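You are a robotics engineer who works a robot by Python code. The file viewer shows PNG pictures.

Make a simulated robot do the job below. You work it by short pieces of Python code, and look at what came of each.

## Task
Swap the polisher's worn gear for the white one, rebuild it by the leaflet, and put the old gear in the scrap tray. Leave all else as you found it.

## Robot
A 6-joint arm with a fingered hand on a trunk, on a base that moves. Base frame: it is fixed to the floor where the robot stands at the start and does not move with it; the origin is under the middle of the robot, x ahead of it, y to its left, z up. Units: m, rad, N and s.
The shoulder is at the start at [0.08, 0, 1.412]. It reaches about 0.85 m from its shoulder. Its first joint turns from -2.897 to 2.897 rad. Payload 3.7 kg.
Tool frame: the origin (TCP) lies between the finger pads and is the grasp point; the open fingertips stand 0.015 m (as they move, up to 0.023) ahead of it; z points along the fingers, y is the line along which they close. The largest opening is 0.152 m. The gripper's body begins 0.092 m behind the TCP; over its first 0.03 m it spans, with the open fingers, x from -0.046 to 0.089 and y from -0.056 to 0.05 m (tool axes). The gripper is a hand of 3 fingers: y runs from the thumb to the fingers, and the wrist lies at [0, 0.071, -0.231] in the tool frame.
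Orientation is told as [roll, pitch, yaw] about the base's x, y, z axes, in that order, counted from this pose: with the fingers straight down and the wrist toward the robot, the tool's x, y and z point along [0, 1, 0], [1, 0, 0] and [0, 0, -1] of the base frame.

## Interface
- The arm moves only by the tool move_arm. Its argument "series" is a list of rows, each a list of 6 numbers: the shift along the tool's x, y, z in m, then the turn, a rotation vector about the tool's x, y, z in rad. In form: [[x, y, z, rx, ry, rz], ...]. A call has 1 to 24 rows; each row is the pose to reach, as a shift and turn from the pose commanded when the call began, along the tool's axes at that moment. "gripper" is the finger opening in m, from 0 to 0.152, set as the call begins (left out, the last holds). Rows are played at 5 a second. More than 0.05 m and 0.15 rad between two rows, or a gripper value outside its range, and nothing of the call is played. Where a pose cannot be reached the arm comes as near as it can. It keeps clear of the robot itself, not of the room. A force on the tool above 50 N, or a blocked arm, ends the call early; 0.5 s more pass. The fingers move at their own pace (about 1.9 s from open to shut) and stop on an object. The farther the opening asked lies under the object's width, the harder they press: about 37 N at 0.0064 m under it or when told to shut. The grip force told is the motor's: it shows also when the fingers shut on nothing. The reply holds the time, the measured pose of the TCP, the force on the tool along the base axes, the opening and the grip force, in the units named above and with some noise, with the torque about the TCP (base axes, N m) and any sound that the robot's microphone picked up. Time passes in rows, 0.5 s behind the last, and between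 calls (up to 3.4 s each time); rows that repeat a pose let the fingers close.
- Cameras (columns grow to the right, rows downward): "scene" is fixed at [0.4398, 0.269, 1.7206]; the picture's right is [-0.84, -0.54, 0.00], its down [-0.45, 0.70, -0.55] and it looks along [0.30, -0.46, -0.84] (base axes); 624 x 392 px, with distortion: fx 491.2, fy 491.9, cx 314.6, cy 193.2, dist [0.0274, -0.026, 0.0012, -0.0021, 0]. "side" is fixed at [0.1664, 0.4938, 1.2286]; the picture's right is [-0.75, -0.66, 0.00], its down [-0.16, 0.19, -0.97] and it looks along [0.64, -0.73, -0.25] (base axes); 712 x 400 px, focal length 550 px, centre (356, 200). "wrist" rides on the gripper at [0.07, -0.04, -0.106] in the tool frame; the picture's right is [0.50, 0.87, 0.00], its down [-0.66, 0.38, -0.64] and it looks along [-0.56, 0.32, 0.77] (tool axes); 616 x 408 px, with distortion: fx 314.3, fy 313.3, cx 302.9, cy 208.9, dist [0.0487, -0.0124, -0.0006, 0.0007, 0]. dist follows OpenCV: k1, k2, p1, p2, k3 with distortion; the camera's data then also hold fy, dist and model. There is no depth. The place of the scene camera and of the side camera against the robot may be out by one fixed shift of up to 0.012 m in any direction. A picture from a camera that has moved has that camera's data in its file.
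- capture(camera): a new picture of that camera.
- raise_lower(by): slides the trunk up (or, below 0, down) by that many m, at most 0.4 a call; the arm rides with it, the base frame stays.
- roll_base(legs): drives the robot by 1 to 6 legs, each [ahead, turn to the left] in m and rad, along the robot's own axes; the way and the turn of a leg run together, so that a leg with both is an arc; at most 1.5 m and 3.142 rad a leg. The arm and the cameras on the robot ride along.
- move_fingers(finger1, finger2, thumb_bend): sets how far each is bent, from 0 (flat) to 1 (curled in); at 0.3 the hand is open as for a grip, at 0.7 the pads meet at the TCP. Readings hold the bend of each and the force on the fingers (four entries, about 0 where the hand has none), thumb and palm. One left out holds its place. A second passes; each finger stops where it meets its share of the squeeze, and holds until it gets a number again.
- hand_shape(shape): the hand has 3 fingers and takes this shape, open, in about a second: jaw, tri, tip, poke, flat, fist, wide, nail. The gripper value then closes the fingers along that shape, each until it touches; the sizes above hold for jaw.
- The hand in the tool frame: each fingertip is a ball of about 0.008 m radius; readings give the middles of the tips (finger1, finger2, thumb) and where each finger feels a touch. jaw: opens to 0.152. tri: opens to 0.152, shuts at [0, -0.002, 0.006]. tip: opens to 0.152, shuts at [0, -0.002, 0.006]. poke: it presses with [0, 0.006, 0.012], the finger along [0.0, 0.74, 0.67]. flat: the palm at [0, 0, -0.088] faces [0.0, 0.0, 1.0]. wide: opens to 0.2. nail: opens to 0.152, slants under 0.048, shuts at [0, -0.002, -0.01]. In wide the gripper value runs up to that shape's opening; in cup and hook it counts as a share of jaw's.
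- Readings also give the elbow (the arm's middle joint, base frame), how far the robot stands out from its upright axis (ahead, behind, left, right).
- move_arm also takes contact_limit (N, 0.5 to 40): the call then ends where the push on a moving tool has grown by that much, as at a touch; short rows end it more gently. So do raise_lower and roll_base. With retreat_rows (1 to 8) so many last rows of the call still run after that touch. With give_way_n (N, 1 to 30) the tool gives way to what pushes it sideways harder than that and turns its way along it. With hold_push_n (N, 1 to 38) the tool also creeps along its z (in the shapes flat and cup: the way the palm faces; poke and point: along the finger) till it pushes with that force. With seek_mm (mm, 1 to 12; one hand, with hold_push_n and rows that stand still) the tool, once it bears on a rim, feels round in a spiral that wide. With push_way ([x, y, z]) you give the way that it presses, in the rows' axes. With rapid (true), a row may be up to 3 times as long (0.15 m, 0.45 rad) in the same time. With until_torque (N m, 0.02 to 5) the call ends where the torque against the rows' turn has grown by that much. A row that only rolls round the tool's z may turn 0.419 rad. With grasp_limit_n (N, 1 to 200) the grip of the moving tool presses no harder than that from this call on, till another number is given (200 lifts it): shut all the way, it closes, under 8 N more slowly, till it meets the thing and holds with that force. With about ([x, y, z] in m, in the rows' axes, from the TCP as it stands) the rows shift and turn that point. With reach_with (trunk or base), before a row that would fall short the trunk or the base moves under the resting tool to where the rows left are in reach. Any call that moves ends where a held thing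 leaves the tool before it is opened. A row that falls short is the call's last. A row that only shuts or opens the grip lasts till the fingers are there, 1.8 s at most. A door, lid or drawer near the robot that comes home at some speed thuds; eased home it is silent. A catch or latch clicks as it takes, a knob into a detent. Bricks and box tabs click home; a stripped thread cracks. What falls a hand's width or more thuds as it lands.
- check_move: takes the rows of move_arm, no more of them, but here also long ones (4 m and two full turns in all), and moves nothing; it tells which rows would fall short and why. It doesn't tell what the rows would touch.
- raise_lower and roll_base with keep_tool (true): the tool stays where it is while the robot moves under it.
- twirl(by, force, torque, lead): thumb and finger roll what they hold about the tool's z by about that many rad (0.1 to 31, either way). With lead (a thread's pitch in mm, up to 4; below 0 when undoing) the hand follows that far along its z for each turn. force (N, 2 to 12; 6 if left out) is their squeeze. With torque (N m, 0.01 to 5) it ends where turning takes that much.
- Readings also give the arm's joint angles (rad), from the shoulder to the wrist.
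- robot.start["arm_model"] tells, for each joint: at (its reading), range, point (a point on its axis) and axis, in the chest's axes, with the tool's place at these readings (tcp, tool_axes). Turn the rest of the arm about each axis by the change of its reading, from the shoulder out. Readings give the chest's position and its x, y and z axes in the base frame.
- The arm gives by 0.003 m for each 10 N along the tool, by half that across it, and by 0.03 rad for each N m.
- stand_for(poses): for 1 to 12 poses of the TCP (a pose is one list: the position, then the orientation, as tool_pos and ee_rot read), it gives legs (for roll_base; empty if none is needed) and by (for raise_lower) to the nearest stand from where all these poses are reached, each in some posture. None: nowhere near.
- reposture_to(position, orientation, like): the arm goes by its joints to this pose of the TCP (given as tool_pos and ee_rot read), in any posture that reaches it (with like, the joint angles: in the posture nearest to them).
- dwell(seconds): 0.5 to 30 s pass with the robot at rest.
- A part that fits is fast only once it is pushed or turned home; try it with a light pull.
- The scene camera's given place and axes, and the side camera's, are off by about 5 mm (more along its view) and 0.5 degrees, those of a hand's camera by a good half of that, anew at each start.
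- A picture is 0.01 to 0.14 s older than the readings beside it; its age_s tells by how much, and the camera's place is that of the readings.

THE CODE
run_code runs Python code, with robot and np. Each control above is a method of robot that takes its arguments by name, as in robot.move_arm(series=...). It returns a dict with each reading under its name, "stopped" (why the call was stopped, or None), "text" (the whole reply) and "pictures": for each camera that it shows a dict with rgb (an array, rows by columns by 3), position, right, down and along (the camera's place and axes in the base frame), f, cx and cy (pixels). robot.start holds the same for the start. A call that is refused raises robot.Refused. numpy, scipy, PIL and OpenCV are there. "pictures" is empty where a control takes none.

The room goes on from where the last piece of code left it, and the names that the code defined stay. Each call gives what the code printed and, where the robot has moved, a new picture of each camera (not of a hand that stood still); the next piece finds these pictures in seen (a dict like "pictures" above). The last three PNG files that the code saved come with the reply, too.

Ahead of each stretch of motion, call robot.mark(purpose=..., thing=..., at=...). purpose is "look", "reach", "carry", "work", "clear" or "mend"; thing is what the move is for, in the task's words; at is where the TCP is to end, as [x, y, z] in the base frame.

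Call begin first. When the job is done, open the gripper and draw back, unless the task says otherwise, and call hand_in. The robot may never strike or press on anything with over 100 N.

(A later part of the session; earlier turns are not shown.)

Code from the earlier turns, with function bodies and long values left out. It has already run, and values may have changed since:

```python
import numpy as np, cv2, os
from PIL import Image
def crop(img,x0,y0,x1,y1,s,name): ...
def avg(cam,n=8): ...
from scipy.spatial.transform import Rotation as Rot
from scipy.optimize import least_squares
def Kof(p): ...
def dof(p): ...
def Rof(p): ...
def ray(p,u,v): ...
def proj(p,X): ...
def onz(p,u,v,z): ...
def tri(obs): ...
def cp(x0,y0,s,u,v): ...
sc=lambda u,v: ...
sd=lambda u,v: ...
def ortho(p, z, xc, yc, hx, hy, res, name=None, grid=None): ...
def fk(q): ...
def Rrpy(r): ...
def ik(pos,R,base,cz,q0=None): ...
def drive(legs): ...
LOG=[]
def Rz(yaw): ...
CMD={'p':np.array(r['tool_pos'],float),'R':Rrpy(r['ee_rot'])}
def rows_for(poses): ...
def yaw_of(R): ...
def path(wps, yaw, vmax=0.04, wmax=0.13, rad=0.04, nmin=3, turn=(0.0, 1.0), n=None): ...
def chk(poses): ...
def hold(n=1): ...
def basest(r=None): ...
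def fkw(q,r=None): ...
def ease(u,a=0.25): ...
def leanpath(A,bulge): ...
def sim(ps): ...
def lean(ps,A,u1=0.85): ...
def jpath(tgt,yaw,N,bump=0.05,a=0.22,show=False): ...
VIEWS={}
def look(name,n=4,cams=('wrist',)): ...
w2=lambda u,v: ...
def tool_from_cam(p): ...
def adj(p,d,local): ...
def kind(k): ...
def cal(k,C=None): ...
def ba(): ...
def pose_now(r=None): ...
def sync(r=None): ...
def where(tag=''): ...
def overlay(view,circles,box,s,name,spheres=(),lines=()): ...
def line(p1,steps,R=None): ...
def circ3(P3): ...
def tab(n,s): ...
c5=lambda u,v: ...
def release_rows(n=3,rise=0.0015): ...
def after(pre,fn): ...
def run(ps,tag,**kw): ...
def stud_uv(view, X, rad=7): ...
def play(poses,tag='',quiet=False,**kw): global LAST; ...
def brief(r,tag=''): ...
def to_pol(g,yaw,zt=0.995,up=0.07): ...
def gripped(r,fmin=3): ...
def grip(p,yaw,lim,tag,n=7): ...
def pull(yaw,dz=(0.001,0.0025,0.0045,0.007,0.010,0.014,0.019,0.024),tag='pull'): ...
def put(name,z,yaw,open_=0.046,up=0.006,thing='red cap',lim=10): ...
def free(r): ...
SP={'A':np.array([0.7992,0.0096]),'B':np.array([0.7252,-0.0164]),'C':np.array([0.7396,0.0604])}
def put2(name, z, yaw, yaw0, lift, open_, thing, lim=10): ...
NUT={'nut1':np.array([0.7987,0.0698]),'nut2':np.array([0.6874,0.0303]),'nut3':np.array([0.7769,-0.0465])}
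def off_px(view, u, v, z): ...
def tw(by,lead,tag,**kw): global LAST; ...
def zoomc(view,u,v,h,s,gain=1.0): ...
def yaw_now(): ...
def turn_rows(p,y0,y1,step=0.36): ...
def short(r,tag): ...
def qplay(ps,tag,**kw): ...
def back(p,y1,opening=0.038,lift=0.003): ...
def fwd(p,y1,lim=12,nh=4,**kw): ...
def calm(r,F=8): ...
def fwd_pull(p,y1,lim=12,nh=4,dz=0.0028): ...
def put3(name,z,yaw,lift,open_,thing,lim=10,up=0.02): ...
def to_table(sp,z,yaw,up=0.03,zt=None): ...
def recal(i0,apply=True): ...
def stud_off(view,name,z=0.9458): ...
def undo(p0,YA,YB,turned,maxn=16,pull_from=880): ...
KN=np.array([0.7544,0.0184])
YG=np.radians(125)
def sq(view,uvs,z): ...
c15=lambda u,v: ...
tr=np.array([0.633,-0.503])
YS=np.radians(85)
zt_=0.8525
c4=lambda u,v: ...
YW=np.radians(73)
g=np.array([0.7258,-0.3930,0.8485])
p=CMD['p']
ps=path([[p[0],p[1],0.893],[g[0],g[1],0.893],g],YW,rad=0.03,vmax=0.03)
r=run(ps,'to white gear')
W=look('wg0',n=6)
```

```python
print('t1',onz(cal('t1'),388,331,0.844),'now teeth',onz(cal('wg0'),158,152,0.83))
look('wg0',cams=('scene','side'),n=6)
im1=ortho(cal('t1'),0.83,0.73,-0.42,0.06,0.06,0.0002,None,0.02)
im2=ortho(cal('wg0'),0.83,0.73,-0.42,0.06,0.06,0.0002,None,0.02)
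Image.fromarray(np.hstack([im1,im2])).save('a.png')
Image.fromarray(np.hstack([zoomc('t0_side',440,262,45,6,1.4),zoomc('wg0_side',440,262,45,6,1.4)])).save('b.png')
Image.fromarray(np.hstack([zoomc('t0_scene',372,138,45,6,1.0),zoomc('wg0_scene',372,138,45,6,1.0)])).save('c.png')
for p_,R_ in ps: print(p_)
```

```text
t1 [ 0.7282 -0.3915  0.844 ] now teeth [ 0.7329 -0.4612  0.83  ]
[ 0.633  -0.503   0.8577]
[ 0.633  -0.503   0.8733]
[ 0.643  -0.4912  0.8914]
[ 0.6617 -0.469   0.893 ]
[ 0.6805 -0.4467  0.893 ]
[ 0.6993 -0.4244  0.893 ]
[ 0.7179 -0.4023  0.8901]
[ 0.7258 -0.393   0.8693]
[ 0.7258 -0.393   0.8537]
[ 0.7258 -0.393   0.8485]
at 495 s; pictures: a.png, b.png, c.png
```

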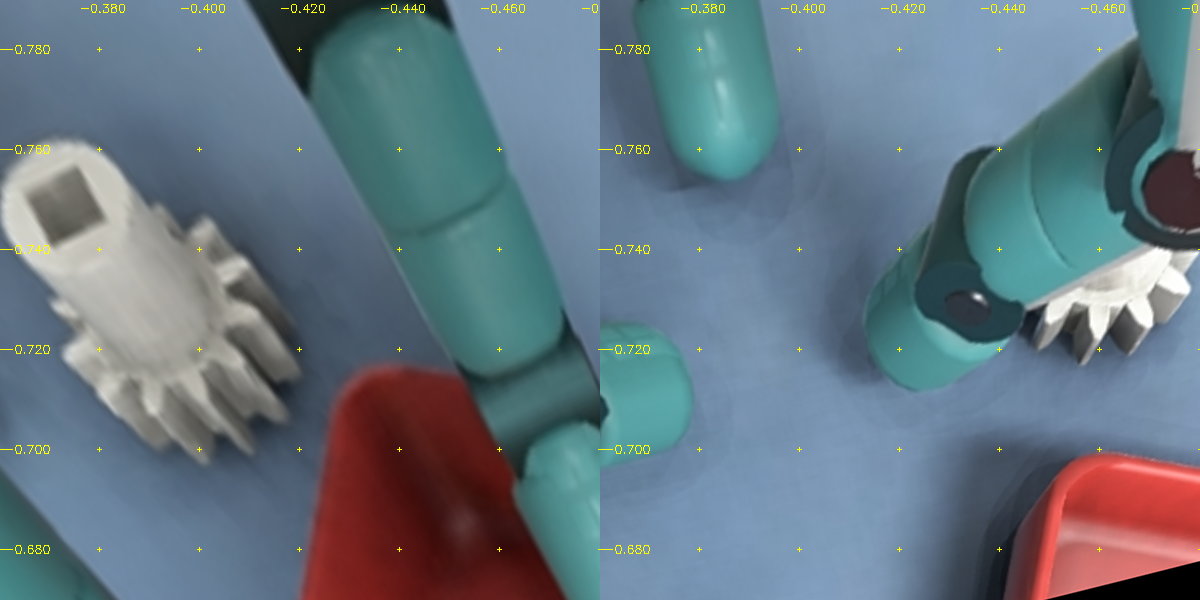

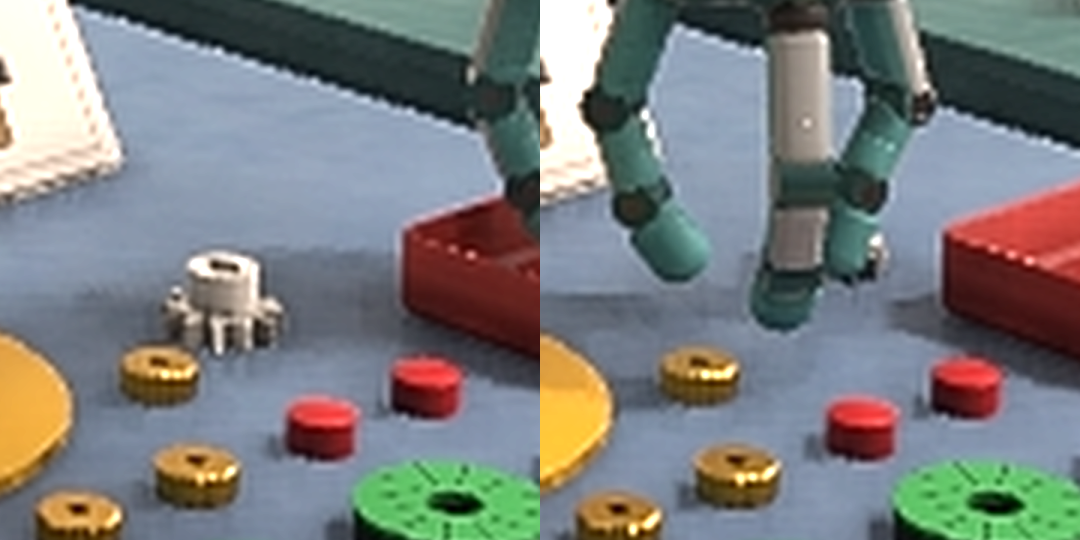

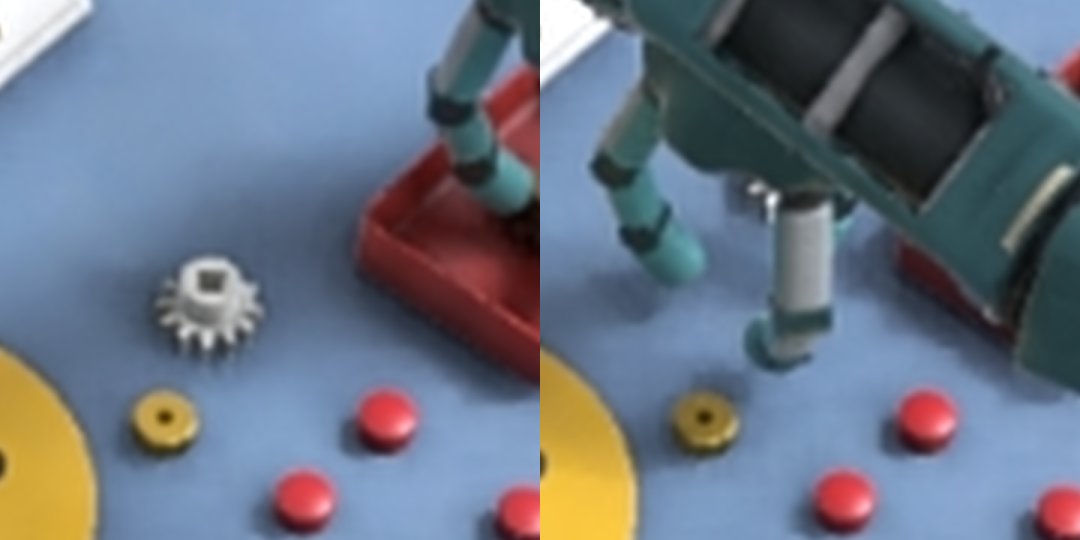

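```python
gx=np.array([0.741,-0.459])
robot.mark(purpose='mend',thing='white gear',at=[gx[0],gx[1],0.875])
p=CMD['p']
ps=path([[p[0],p[1],0.883],[gx[0],gx[1],0.883],[gx[0],gx[1],0.876]],YW,rad=0.012,vmax=0.018)
r=run(ps,'hover gear')
W=look('wg1',n=6,cams=('wrist','side'));crop(W['rgb'],200,50,420,250,4,'b.png');print(r['joint angles'],r['chest position'])
ortho(cal('wg1'),0.844,0.741,-0.459,0.04,0.04,0.0001,'a.png',0.01)
```

```text
n 8 err 0.0 q6min -1.7 q7 -1.68 -1.56 elbow 1.1 step 0.018 0.0
hover gear t 496.8 pos [0.7417, -0.4595, 0.8761] rot [0.005, -0.001, 1.276] F [0.2, 0.5, -0.3] T [0.02, 0.03, -0.02] w 0.039 g 0.0 ff [0.0, 0.1, 0.0, 0.0, 0.0, 0.0] stop None
    read-cmd mm [ 0.7 -0.5  0.1] mrad [2. 4. 2.] tips [[0.0243, 0.0135, 0.0065], [-0.024, 0.0138, 0.0066], [0.0004, -0.0279, 0.006]]
[0.22, 0.517, 0.0, 1.089, -0.695, -1.545, -1.665] [0.2567, -0.2065, 1.4122]
at 497 s; pictures: scene, wrist, side, b.png, a.png
```

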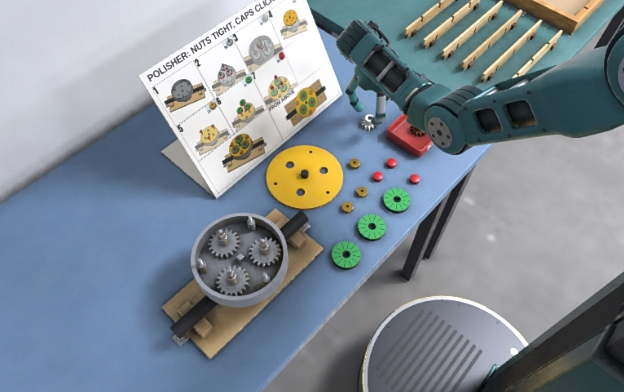

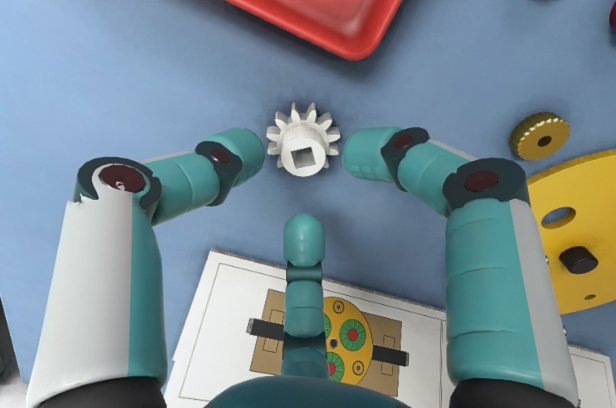

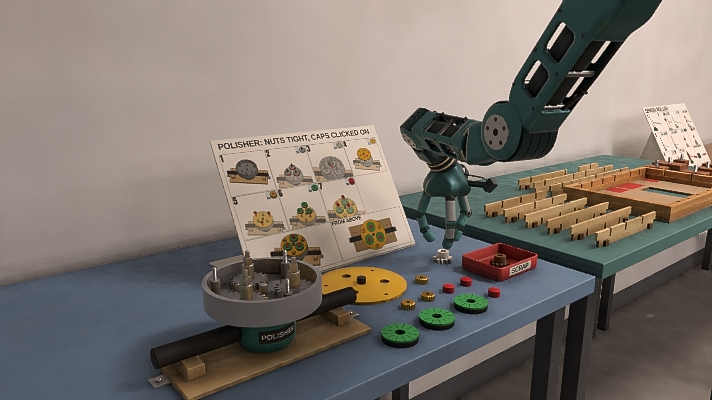

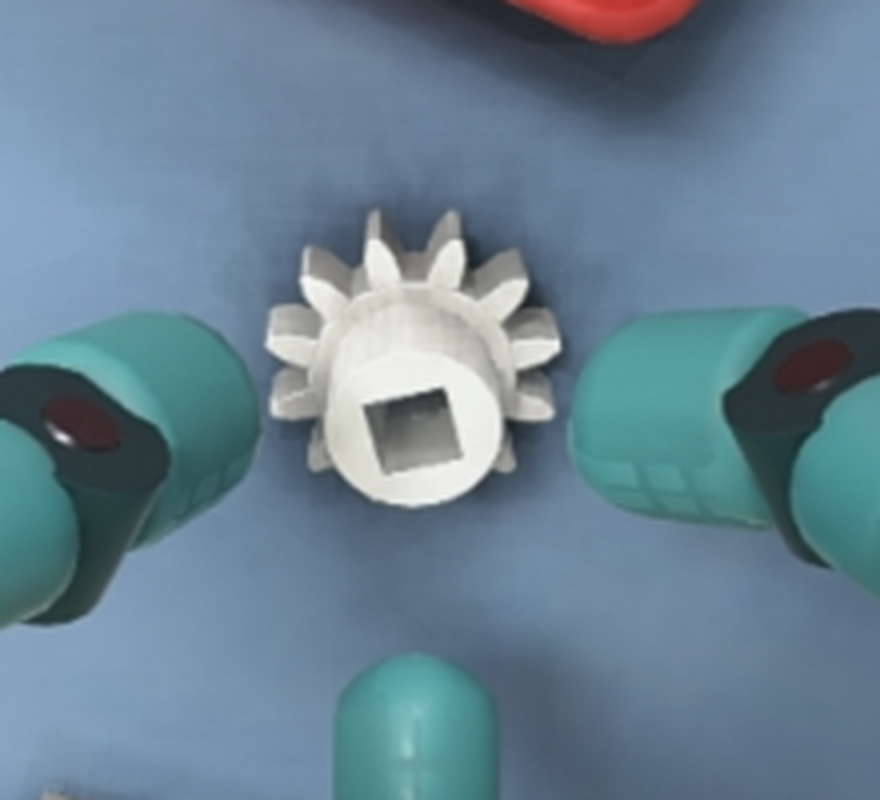

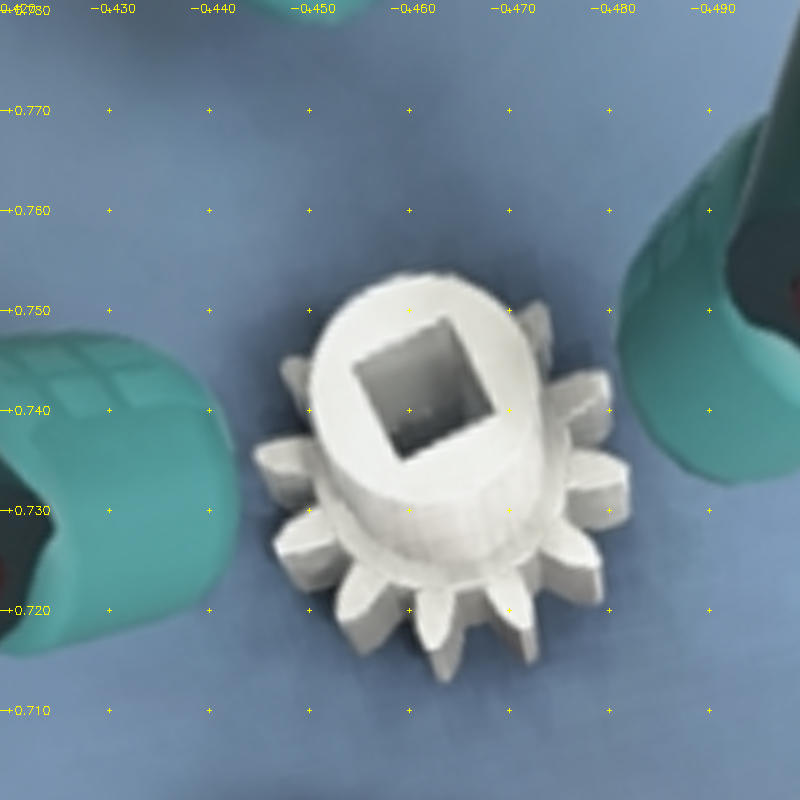

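```python
c4=lambda u,v: cp(200,50,4,u,v)
cW,aW=sq('wg1',[c4(362,404),c4(445,387),c4(464,458),c4(383,474)],0.844)
print(off_px('wg1',*c4(413.5,431),0.844))
g=np.array([0.7412,-0.4608,0.8478])
robot.mark(purpose='reach',thing='white gear',at=g.tolist())
r=run(path([g],YW,vmax=0.008),'down gear',gripper=0.036)
W=look('wg2',n=6);crop(W['rgb'],200,70,420,270,4,'b.png')
```

```text
wg1 centre [ 0.742  -0.4613  0.844 ] side 0.0108 side direction deg 26.5
(array([ 0.7419, -0.4614,  0.844 ]), array([ 0.0004, -0.0002,  0.    ]))
n 5 err 0.0 q6min -1.54 q7 -1.66 -1.59 elbow 0.96 step 0.008 0.0
down gear t 498.0 pos [0.7421, -0.4595, 0.8484] rot [0.005, -0.001, 1.276] F [-0.9, -0.7, 0.6] T [-0.02, 0.02, 0.0] w 0.0352 g 0.0 ff [0.1, 0.1, 0.0, 0.0, 0.0, 0.0] stop None
    read-cmd mm [0.9 1.3 0.6] mrad [2. 4. 2.] tips [[0.0214, 0.0135, 0.0062], [-0.023, 0.0129, 0.0055], [-0.0008, -0.0253, 0.0058]]
at 498 s; pictures: scene, wrist, side, b.png
```

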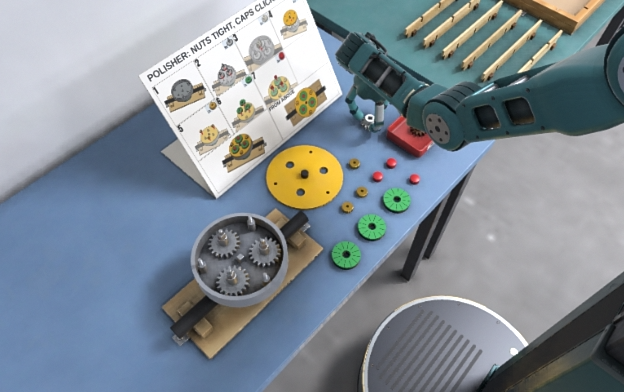

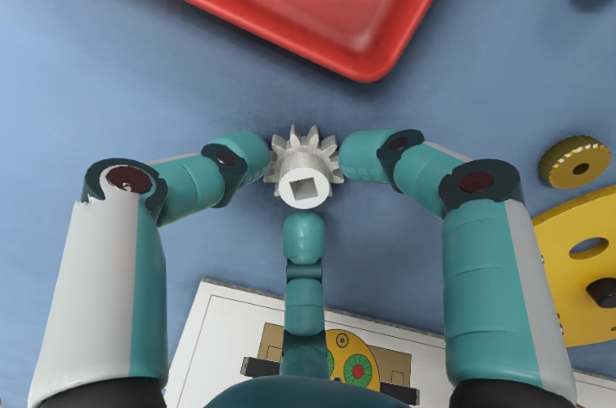

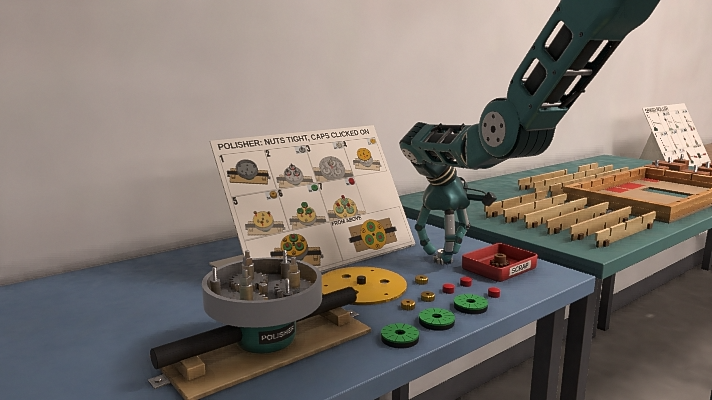

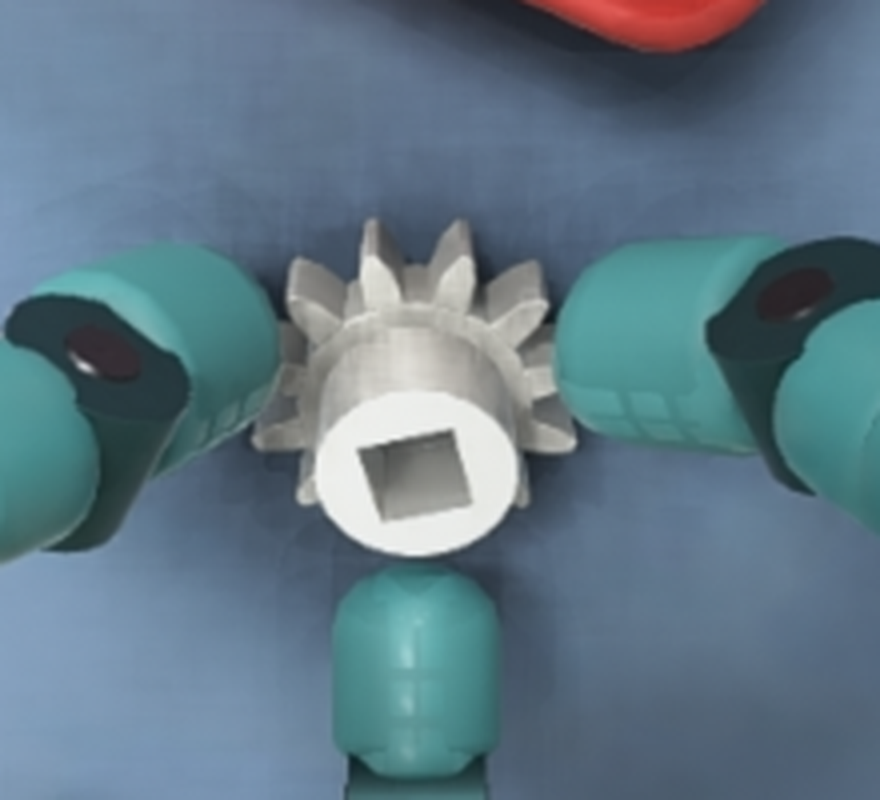

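```python
r=grip(g+[0,0,-0.0003],YW,16,'grip white',n=7);assert gripped(r,5)
W=look('wg3',n=6);crop(W['rgb'],200,70,420,270,4,'a.png');WGRIP=LOG[-1][4].copy()
def soft_end(ps,R,top,end,steps=(0.007,0.003,0.001,0)):
    return ps+[(np.array(end)+[0,0,d],R) for d in steps if end[2]+d<top-1e-4]
YI=np.radians(124.5);h=np.r_[KN,0.998]
robot.mark(purpose='carry',thing='white gear',at=[KN[0],KN[1],0.929])
p=CMD['p']
ps=path([p+[0,0,0.07],[0.76,-0.15,1.0],h],YI,rad=0.06,vmax=0.042,turn=(0.05,0.85))
ps+= [(np.r_[KN,z],Rz(YI)) for z in (0.993,0.984,0.974,0.968)]
r=run(ps,'carry white');assert gripped(r,5)
W=look('wg4',n=6,cams=('wrist','side'));crop(W['rgb'],200,70,420,270,4,'b.png');crop(VIEWS['wg4_side']['rgb'],195,215,330,320,8,'c.png')
```

```text
grip white t 500.4 pos [0.7423, -0.4604, 0.8484] rot [0.005, -0.001, 1.276] F [0.7, -0.1, 0.0] T [-0.01, 0.03, -0.01] w 0.018 g 11.0 ff [11.0, 10.8, 0.0, 0.0, 10.2, 0.0] stop None
   >> mean force: [-0.02, -0.21, 0.02]
   >> touch: [[0.0106, 0.0069, 0.0058], [-0.0086, 0.0062, 0.006], [0.0011, -0.0105, 0.0055]]
    read-cmd mm [1.1 0.4 0.9] mrad [2. 4. 2.] tips [[0.0159, 0.0096, 0.0056], [-0.0139, 0.0084, 0.0059], [0.001, -0.0154, 0.0056]]
n 23 err 0.0 q6min -1.93 q7 -2.03 -1.6 elbow 0.98 step 0.04 0.082
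carry white t 505.5 pos [0.7545, 0.0197, 0.9697] rot [0.003, -0.001, 2.169] F [0.4, 0.4, 0.1] T [-0.02, -0.01, 0.04] w 0.018 g 11.0 ff [10.7, 10.0, 0.0, 0.1, 9.4, 0.0] stop None
   >> touch: [[0.0102, 0.0072, 0.0054], [-0.0087, 0.0066, 0.006], [0.0009, -0.0101, 0.0057]]
    read-cmd mm [0.1 1.3 1.7] mrad [-1.  3. -4.] tips [[0.0165, 0.009, 0.005], [-0.0139, 0.0084, 0.0059], [0.001, -0.0154, 0.0056]]
at 505 s; pictures: scene, wrist, side, a.png, b.png, c.png
```

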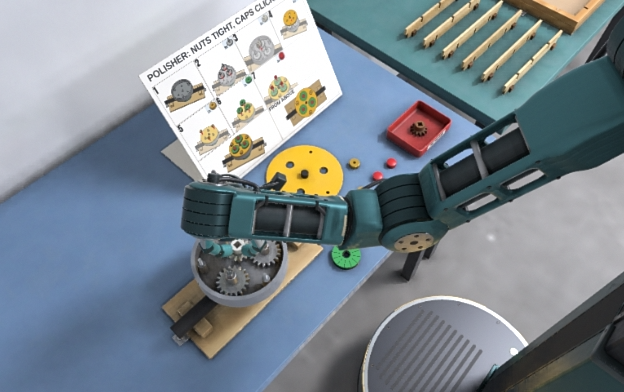

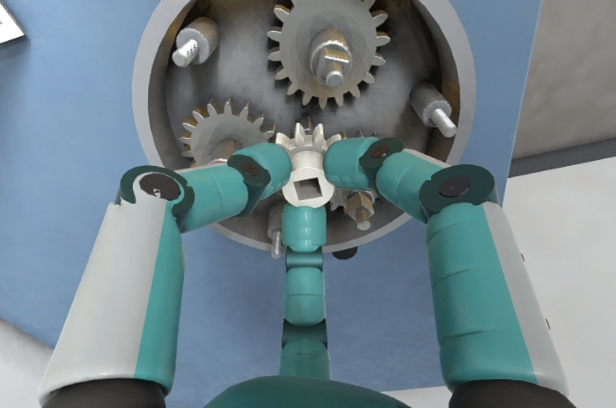

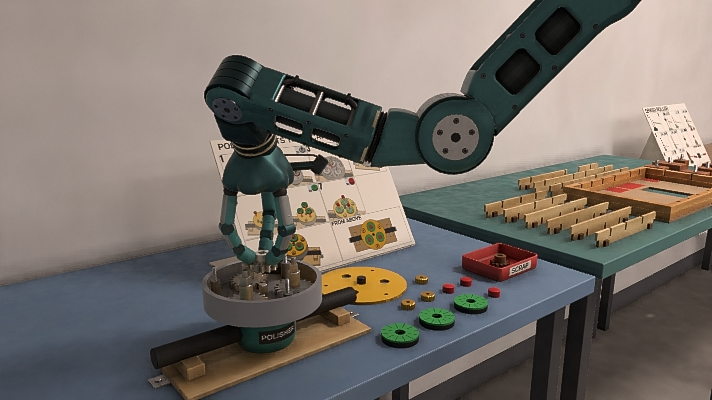

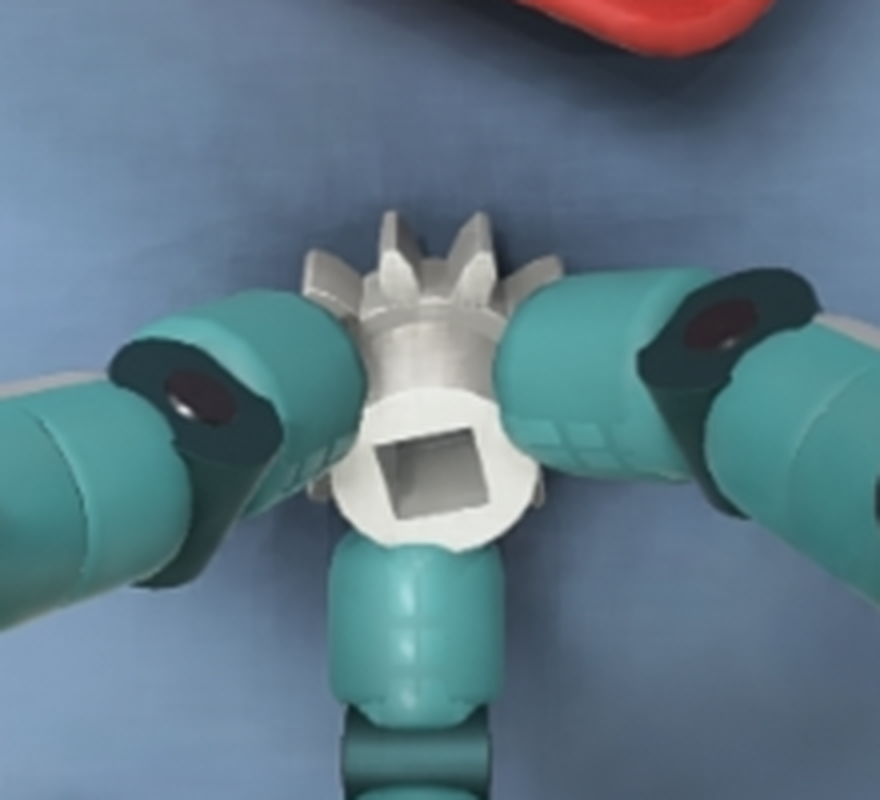

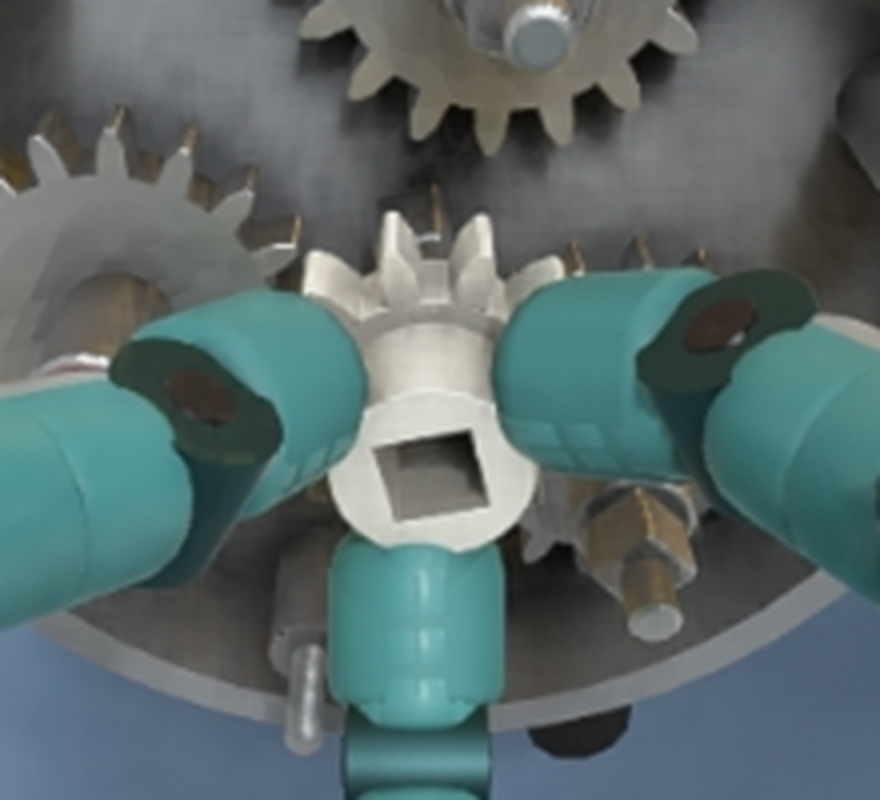

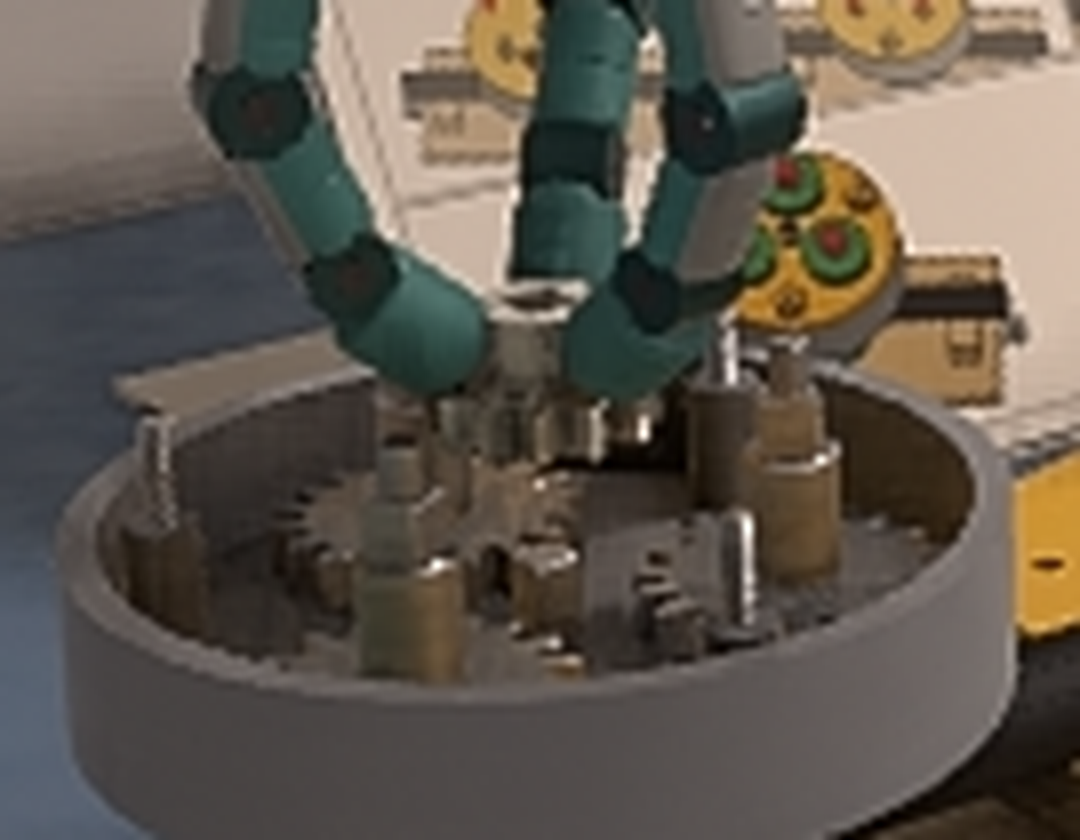

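```python
from scipy.ndimage import gaussian_filter, binary_dilation, shift as ndshift
POSE={}
def cam(view): return POSE.get(view) or cal(view)
def fingermask(rgb):
    f=rgb.astype(int);m=(f[...,1]-f[...,0]>22)&(f[...,2]-f[...,0]>15)&(abs(f[...,1]-f[...,2])<28)
    m=cv2.morphologyEx(m.astype(np.uint8),cv2.MORPH_CLOSE,np.ones((15,15),np.uint8))
    m[158:,:190]=1;m[158:,415:]=1;m[330:,:]=1;m[195:,280:330]=1
    return cv2.dilate(m,np.ones((7,7),np.uint8))>0
def patch(p,X,h,res,mask):
    n=int(round(h/res));g=np.arange(-n,n+1)*res;XX,YY=np.meshgrid(X[0]+g,X[1]+g,indexing='ij')
    uv=proj(p,np.c_[XX.ravel(),YY.ravel(),np.full(XX.size,X[2])]).astype(np.float32);s=XX.shape
    u,v=uv[:,0].reshape(s),uv[:,1].reshape(s)
    im=cv2.remap(p['rgb'].astype(np.float32).mean(2),u,v,cv2.INTER_CUBIC)
    ok=cv2.remap((~mask).astype(np.float32),u,v,cv2.INTER_NEAREST,borderValue=0)>0.5
    ok&=(u>3)&(v>3)&(u<612)&(v<404)
    L=np.log(np.maximum(im,1)+10);L=gaussian_filter(L,1.5)-gaussian_filter(L,6)
    return np.tanh(L/0.08),ok
def match(p,pr,X,h,mk,mr,S=0.0035,res=0.00015):
    a,oa=patch(pr,X,h,res,mr);bb,ob=patch(p,X,h+S,res,mk)
    if oa.mean()<0.5: return None
    a=(a*oa).astype(np.float32);bm=(bb*ob).astype(np.float32);oaf=oa.astype(np.float32);obf=ob.astype(np.float32)
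    cc=lambda A,B: cv2.matchTemplate(A,B,cv2.TM_CCORR)
    num=cc(bm,a);den=np.sqrt(np.maximum(cc(bm*bm,oaf),1e-6)*np.maximum(cc(obf,a*a),1e-6));N=cc(obf,oaf)
    C=np.where(N>0.5*a.size,num/den,-1);i,j=np.unravel_index(C.argmax(),C.shape)
    if i in(0,C.shape[0]-1) or j in (0,C.shape[1]-1) or C[i,j]<0.5: return None
    pk=lambda l,c,r_:0.5*(l-r_)/(l-2*c+r_)
    di=i+pk(C[i-1,j],C[i,j],C[i+1,j])-(C.shape[0]-1)/2;dj=j+pk(C[i,j-1],C[i,j],C[i,j+1])-(C.shape[1]-1)/2
    return np.array([di*res,dj*res,0]),C[i,j]
def movecam(p,d,pivot):
    Rd=Rot.from_rotvec(d[3:]).as_matrix();q=dict(p);q['position']=pivot+Rd@(np.array(p['position'])-pivot)+d[:3]
    q['right'],q['down'],q['along']=Rof(p)@Rd.T;return q
def pnp(view,obs,verbose=True):
    p0_=cal(view);piv=tool_from_cam(VIEWS[view])[0]
    f=lambda d:np.concatenate([(proj(movecam(p0_,d,piv),X)[0]-uv)/0.35 for X,uv in obs]+[d[:3]/0.0012,d[3:]/0.004])
    s=least_squares(f,np.zeros(6),x_scale=0.001,loss='soft_l1');POSE[view]=movecam(p0_,s.x,piv)
    POSE[view]['tcp']=piv+s.x[:3];sg=np.sqrt(np.diag(np.linalg.inv(s.jac.T@s.jac)))
    if verbose: print(view,len(obs),'pts; tcp',POSE[view]['tcp'],'d mm',(s.x[:3]*1000).round(2),'mrad',(s.x[3:]*1000).round(1),'sig',(sg[:3]*1000).round(2),'res px',np.abs(s.fun[:-6]*0.35).max().round(2))
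def register(view,ref,feats,extra=None):
    mk=fingermask(VIEWS[view]['rgb']);mr=fingermask(VIEWS[ref]['rgb'])
    if extra is not None: mk=mk|extra
    POSE.pop(view,None)
    for it in range(2):
        p=cam(view);obs=[]
        for X,h in feats:
            m=match(p,cam(ref),np.array(X),h,mk,mr,S=0.0035 if it==0 else 0.0012)
            if m: obs.append((np.array(X),proj(p,np.array(X)+m[0])[0]))
        pnp(view,obs,it==1)
FE=[((*NUT[k],0.9458),0.0035) for k in NUT]+[((*SP[k],0.9563),0.0042) for k in SP]
for k in SP:
    for a_ in np.radians(np.arange(0,360,45)): FE.append(((SP[k][0]+0.027*np.cos(a_),SP[k][1]+0.027*np.sin(a_),0.911),0.007))
held=np.zeros((408,616),bool);held[118:215,268:345]=True
for vw in ('g1','g2','g3','wg4'): register(vw,'g0',FE,held)
c4=lambda u,v: cp(170,20,4,u,v)
print('old hub g0',onz(cam('g0'),*c4(536.5,518),0.925),'g1',onz(cam('g1'),*cp(170,40,4,547,596),0.925),'shaft g3',onz(cam('g3'),*c4(529,399),0.916))
print('old tri',tri([(cam('g0'),*c4(536.5,518)),(cal('e5_side'),*cp(195,235,8,545,352))]))
print('white tri',tri([(cam('wg4'),*cp(200,70,4,431,475)),(cal('wg4_side'),*cp(195,215,8,539,298))]))
Image.fromarray(np.hstack([zoomc('e5_side',263,279,16,16,1.6),zoomc('wg4_side',263,253,16,16,1.3)])).save('a.png')
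```

```text
g1 10 pts; tcp [0.7556 0.0181 0.9299] d mm [0.5  1.11 0.74] mrad [-0.4  3.3 -0.8] sig [0.08 0.08 0.17] res px 1.18
g2 12 pts; tcp [0.7544 0.0187 0.9289] d mm [ 0.61  1.21 -0.22] mrad [-0.6  4.8 -0.3] sig [0.06 0.07 0.14] res px 1.48
g3 15 pts; tcp [0.7538 0.0192 0.9941] d mm [0.82 0.13 1.35] mrad [ 0.4 -1.5 -1. ] sig [0.16 0.18 0.24] res px 0.7
wg4 15 pts; tcp [0.7549 0.0187 0.9702] d mm [ 0.54 -0.98  0.8 ] mrad [ 0.2 -0.2 -1.6] sig [0.1  0.11 0.17] res px 0.61
old hub g0 [0.7547 0.0193 0.925 ] g1 [0.7548 0.0193 0.925 ] shaft g3 [0.7552 0.0196 0.916 ]
old tri (array([0.7543, 0.0187, 0.9256]), [0.000357410128034482, 0.0003574101280343322])
white tri (array([0.7529, 0.0186, 0.9671]), [0.00022031165129459256, 0.00022031165129441434])
at 505 s; pictures: a.png
```

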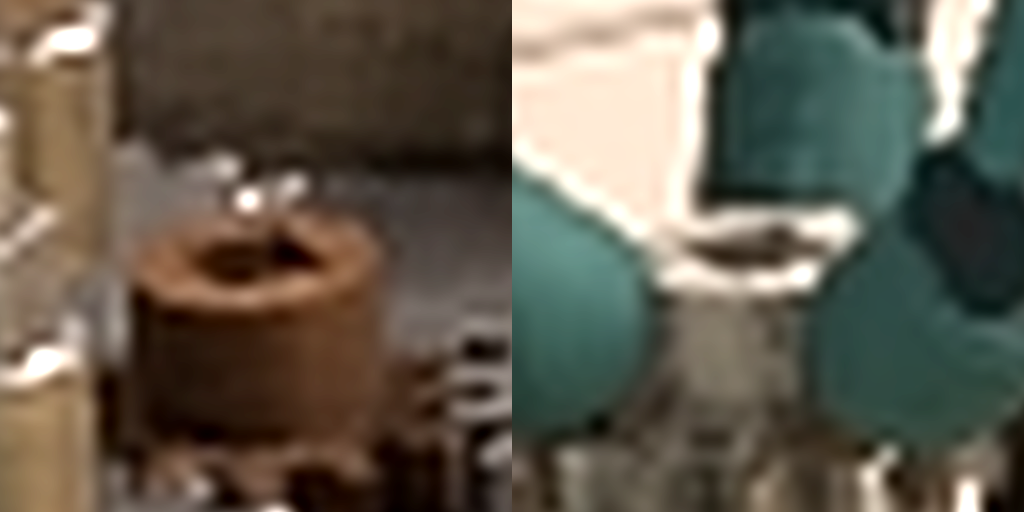

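```python
gI=np.array([0.7560,0.0187,0.9455])
r=run(path([gI],YI,vmax=0.008),'above shaft')
W=look('wg5',n=6,cams=('wrist','side'));register('wg5','g0',FE,held)
crop(W['rgb'],200,70,420,270,4,'b.png')
def held_tool(view,uv,X):
    p=cam(view);return Rof(p)@(X-p['position'])
HW=held_tool('wg4',None,tri([(cam('wg4'),*cp(200,70,4,431,475)),(cal('wg4_side'),*cp(195,215,8,539,298))])[0])
def held_world(view,H): p=cam(view);return p['position']+Rof(p).T@H
print('white hub now',held_world('wg5',HW),'target 0.7546 0.0189')
c4=lambda u,v: cp(200,70,4,u,v)
X=np.array([onz(cam('wg5'),u,v,held_world('wg5',HW)[2]) for u,v in [c4(373,448),c4(471,428),c4(488,501),c4(393,522)]]);d=X-X.mean(0);print('square deg',np.degrees(np.angle(np.mean(np.exp(4j*np.arctan2(d[:,1],d[:,0]))))/4+np.pi/4)%90)
```

```text
n 4 err 0.0 q6min -1.84 q7 -1.73 -1.68 elbow 1.22 step 0.008 0.0
above shaft t 506.8 pos [0.7587, 0.0186, 0.9466] rot [0.001, -0.001, 2.169] F [-0.2, -0.5, -0.3] T [0.01, 0.02, 0.03] w 0.0182 g 11.3 ff [11.0, 10.7, 0.1, 0.1, 9.5, 0.0] stop None
   >> touch: [[0.0106, 0.0071, 0.0054], [-0.0092, 0.0065, 0.0068], [0.001, -0.0103, 0.0058]]
    read-cmd mm [ 2.7 -0.1  1.1] mrad [ 0.  1. -4.] tips [[0.0165, 0.009, 0.005], [-0.0139, 0.0084, 0.0059], [0.001, -0.0154, 0.0056]]
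wg5 14 pts; tcp [0.758  0.0187 0.9473] d mm [0.23 0.08 0.57] mrad [-0.7  0.2 -2.1] sig [0.06 0.08 0.14] res px 0.81
white hub now [0.756  0.0186 0.9442] target 0.7546 0.0189
square deg 77.79495988549414
at 507 s; pictures: scene, wrist, side, b.png
```

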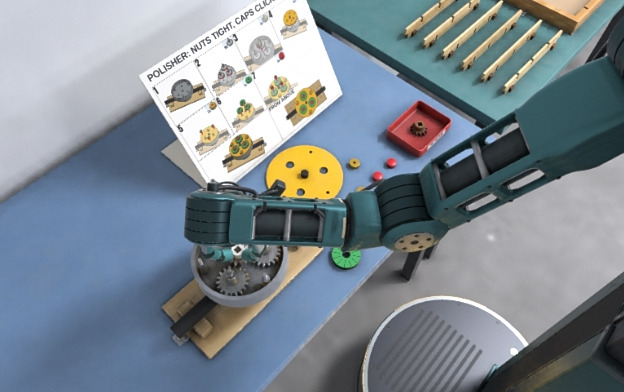

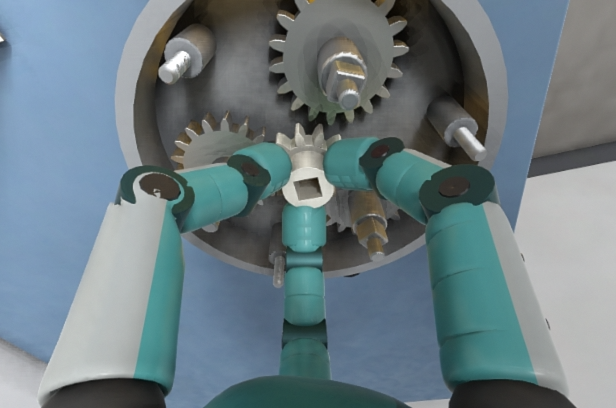

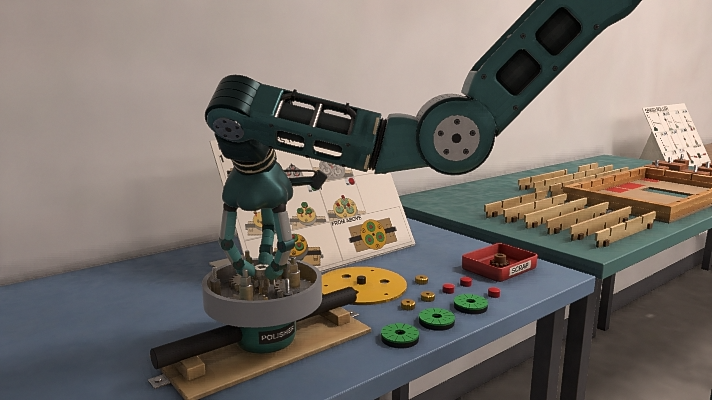

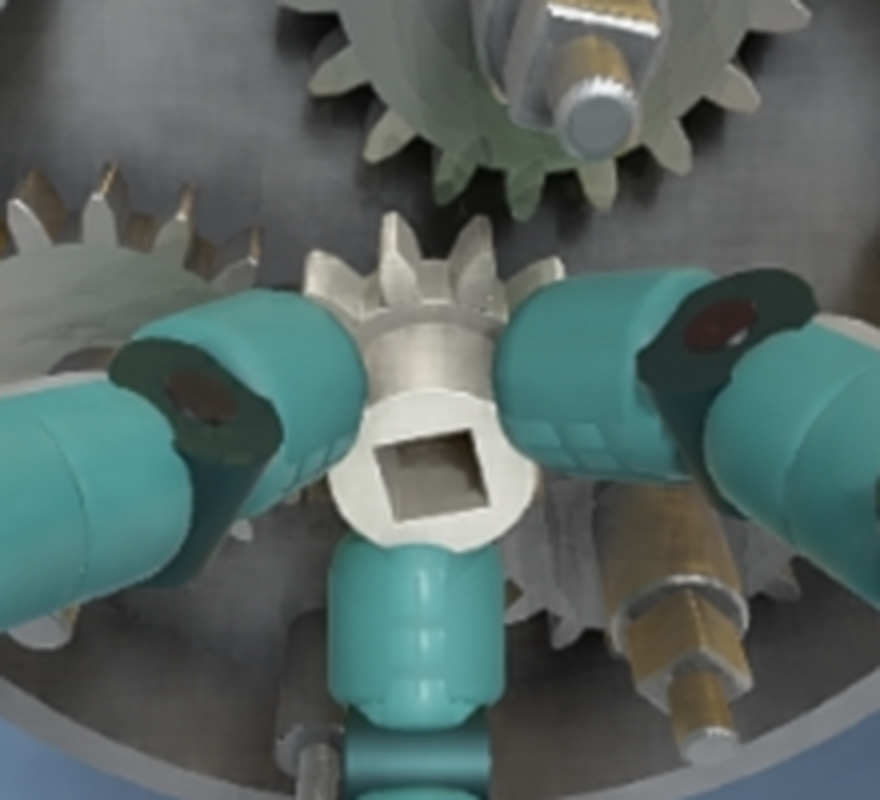

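```python
xy=gI[:2]+[-0.0011,0.0003]
zs=[0.9445,0.9435,0.9422,0.941,0.9398,0.9386,0.937,0.935,0.933,0.931,0.9295,0.928,0.927]
r=play([(np.r_[xy,z],Rz(YI+0.008)) for z in zs],'insert',contact_limit=4)
W=look('wg6',n=6,cams=('wrist','side'));register('wg6','g0',FE,held)
crop(W['rgb'],200,70,420,270,4,'b.png');print('white hub now',held_world('wg6',HW),CMD['p'])
```

```text
insert t 509.9 pos [0.7552, 0.0183, 0.9292] rot [0.001, -0.001, 2.18] F [0.2, 0.3, 0.4] T [0.01, -0.02, 0.01] w 0.0185 g 11.4 ff [10.8, 10.4, 0.0, 0.0, 9.7, 0.0] stop None
   >> touch: [[0.0105, 0.0075, 0.0052], [-0.0097, 0.0055, 0.0062], [0.0007, -0.0105, 0.0056]]
    read-cmd mm [ 0.3 -0.7  2.2] mrad [ 0.  1. -1.] tips [[0.0165, 0.009, 0.005], [-0.0139, 0.0084, 0.0059], [0.001, -0.0154, 0.0056]]
wg6 12 pts; tcp [0.7565 0.0189 0.9281] d mm [1.24 0.64 0.46] mrad [-1.7  0.2 -0.5] sig [0.06 0.07 0.13] res px 0.98
white hub now [0.7545 0.0188 0.925 ] [0.7549 0.019  0.927 ]
at 510 s; pictures: scene, wrist, side, b.png
```

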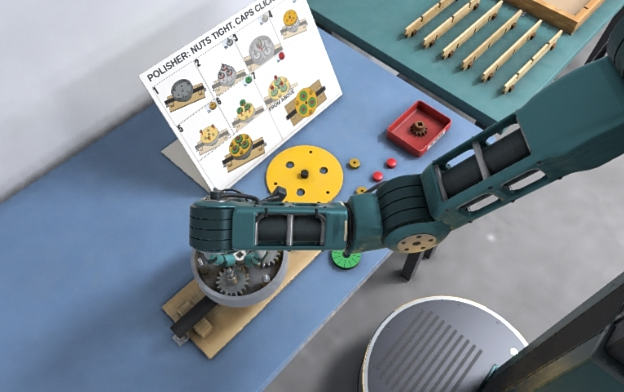

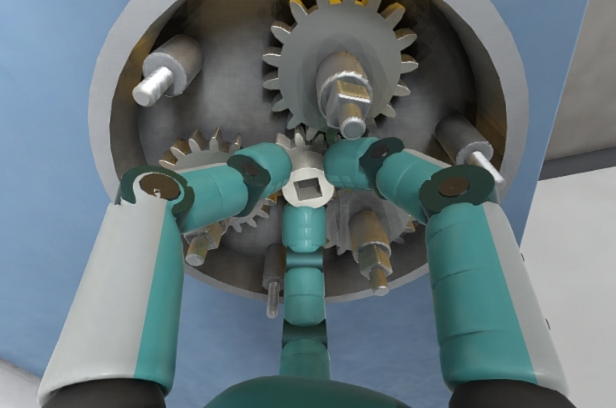

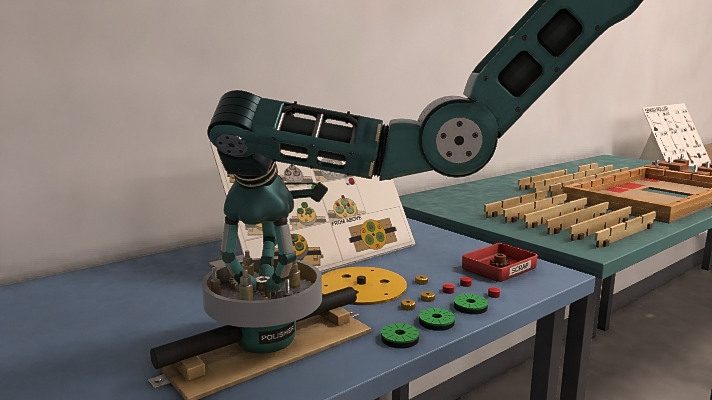

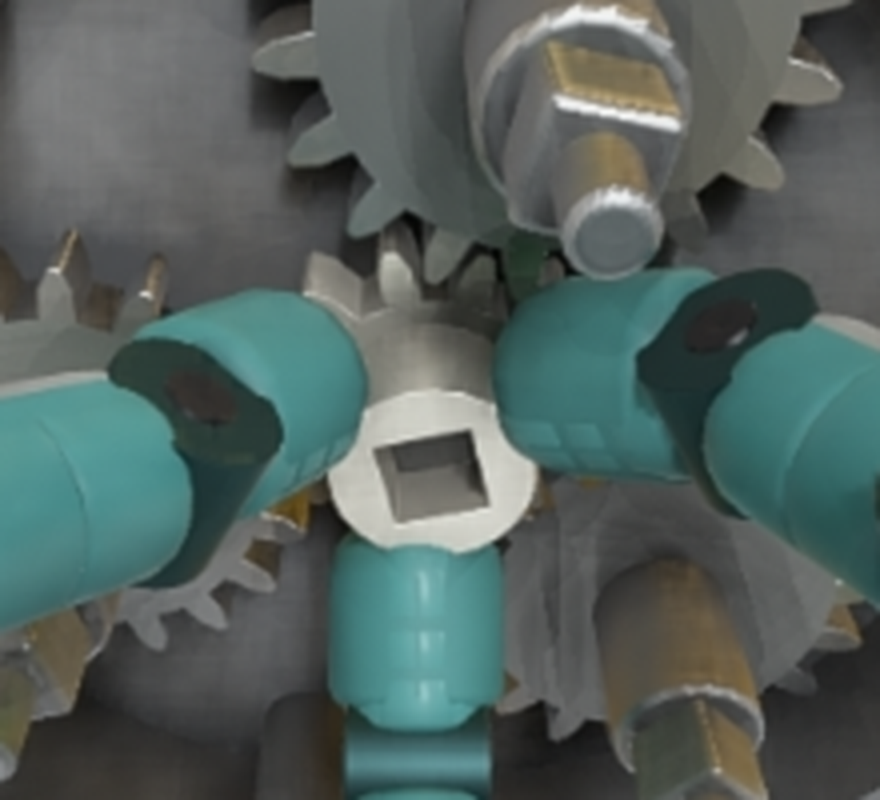

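```python
robot.mark(purpose='work',thing='white gear',at=[xy[0],xy[1],0.927])
r=qplay([(np.r_[xy,z],Rz(YI+0.008)) for z in (0.9258,0.9248,0.9248)],'press')
robot.mark(purpose='clear',thing='white gear',at=[xy[0],xy[1],0.97])
r=qplay([(np.r_[xy,z],Rz(YI+0.008)) for z in (0.927,0.928,0.929)],'release',gripper=0.038);assert 'touch' not in r
r=qplay(path([np.r_[xy,0.972]],YI,vmax=0.015),'rise')
W=look('wg7',n=6,cams=('wrist','side'));register('wg7','g0',FE)
crop(W['rgb'],170,20,440,260,4,'b.png')
Image.fromarray(np.hstack([zoomc('e5_side',263,282,16,16,1.6),zoomc('wg7_side',263,282,16,16,1.3)])).save('a.png')
```

```text
press     t 511.0 p [0.7549, 0.0192, 0.9279] yaw 125 F [1.4, -2.2, 3.5] Tz -0.01 w 0.0185 ff [15.2, 14.3, 14.1] c [1.4 1.4] r 16.9  
release   t 512.1 p [0.7546, 0.0204, 0.9302] yaw 125 F [-0.7, 0.6, 1.1] Tz 0.02 w 0.0369 ff [0.0, 0.0, 0.0] c [0.6 0.1] r 26.5  
rise      t 513.4 p [0.7549, 0.0195, 0.9726] yaw 124 F [-0.1, 0.3, 0.2] Tz 0.01 w 0.0384 ff [0.1, 0.0, 0.0] c [0.2 0.1] r 26.9  
wg7 18 pts; tcp [0.7557 0.0199 0.9734] d mm [ 0.23 -0.21  0.35] mrad [-0.6 -0.6 -0.5] sig [0.11 0.12 0.17] res px 0.7
at 513 s; pictures: scene, wrist, side, b.png, a.png
```

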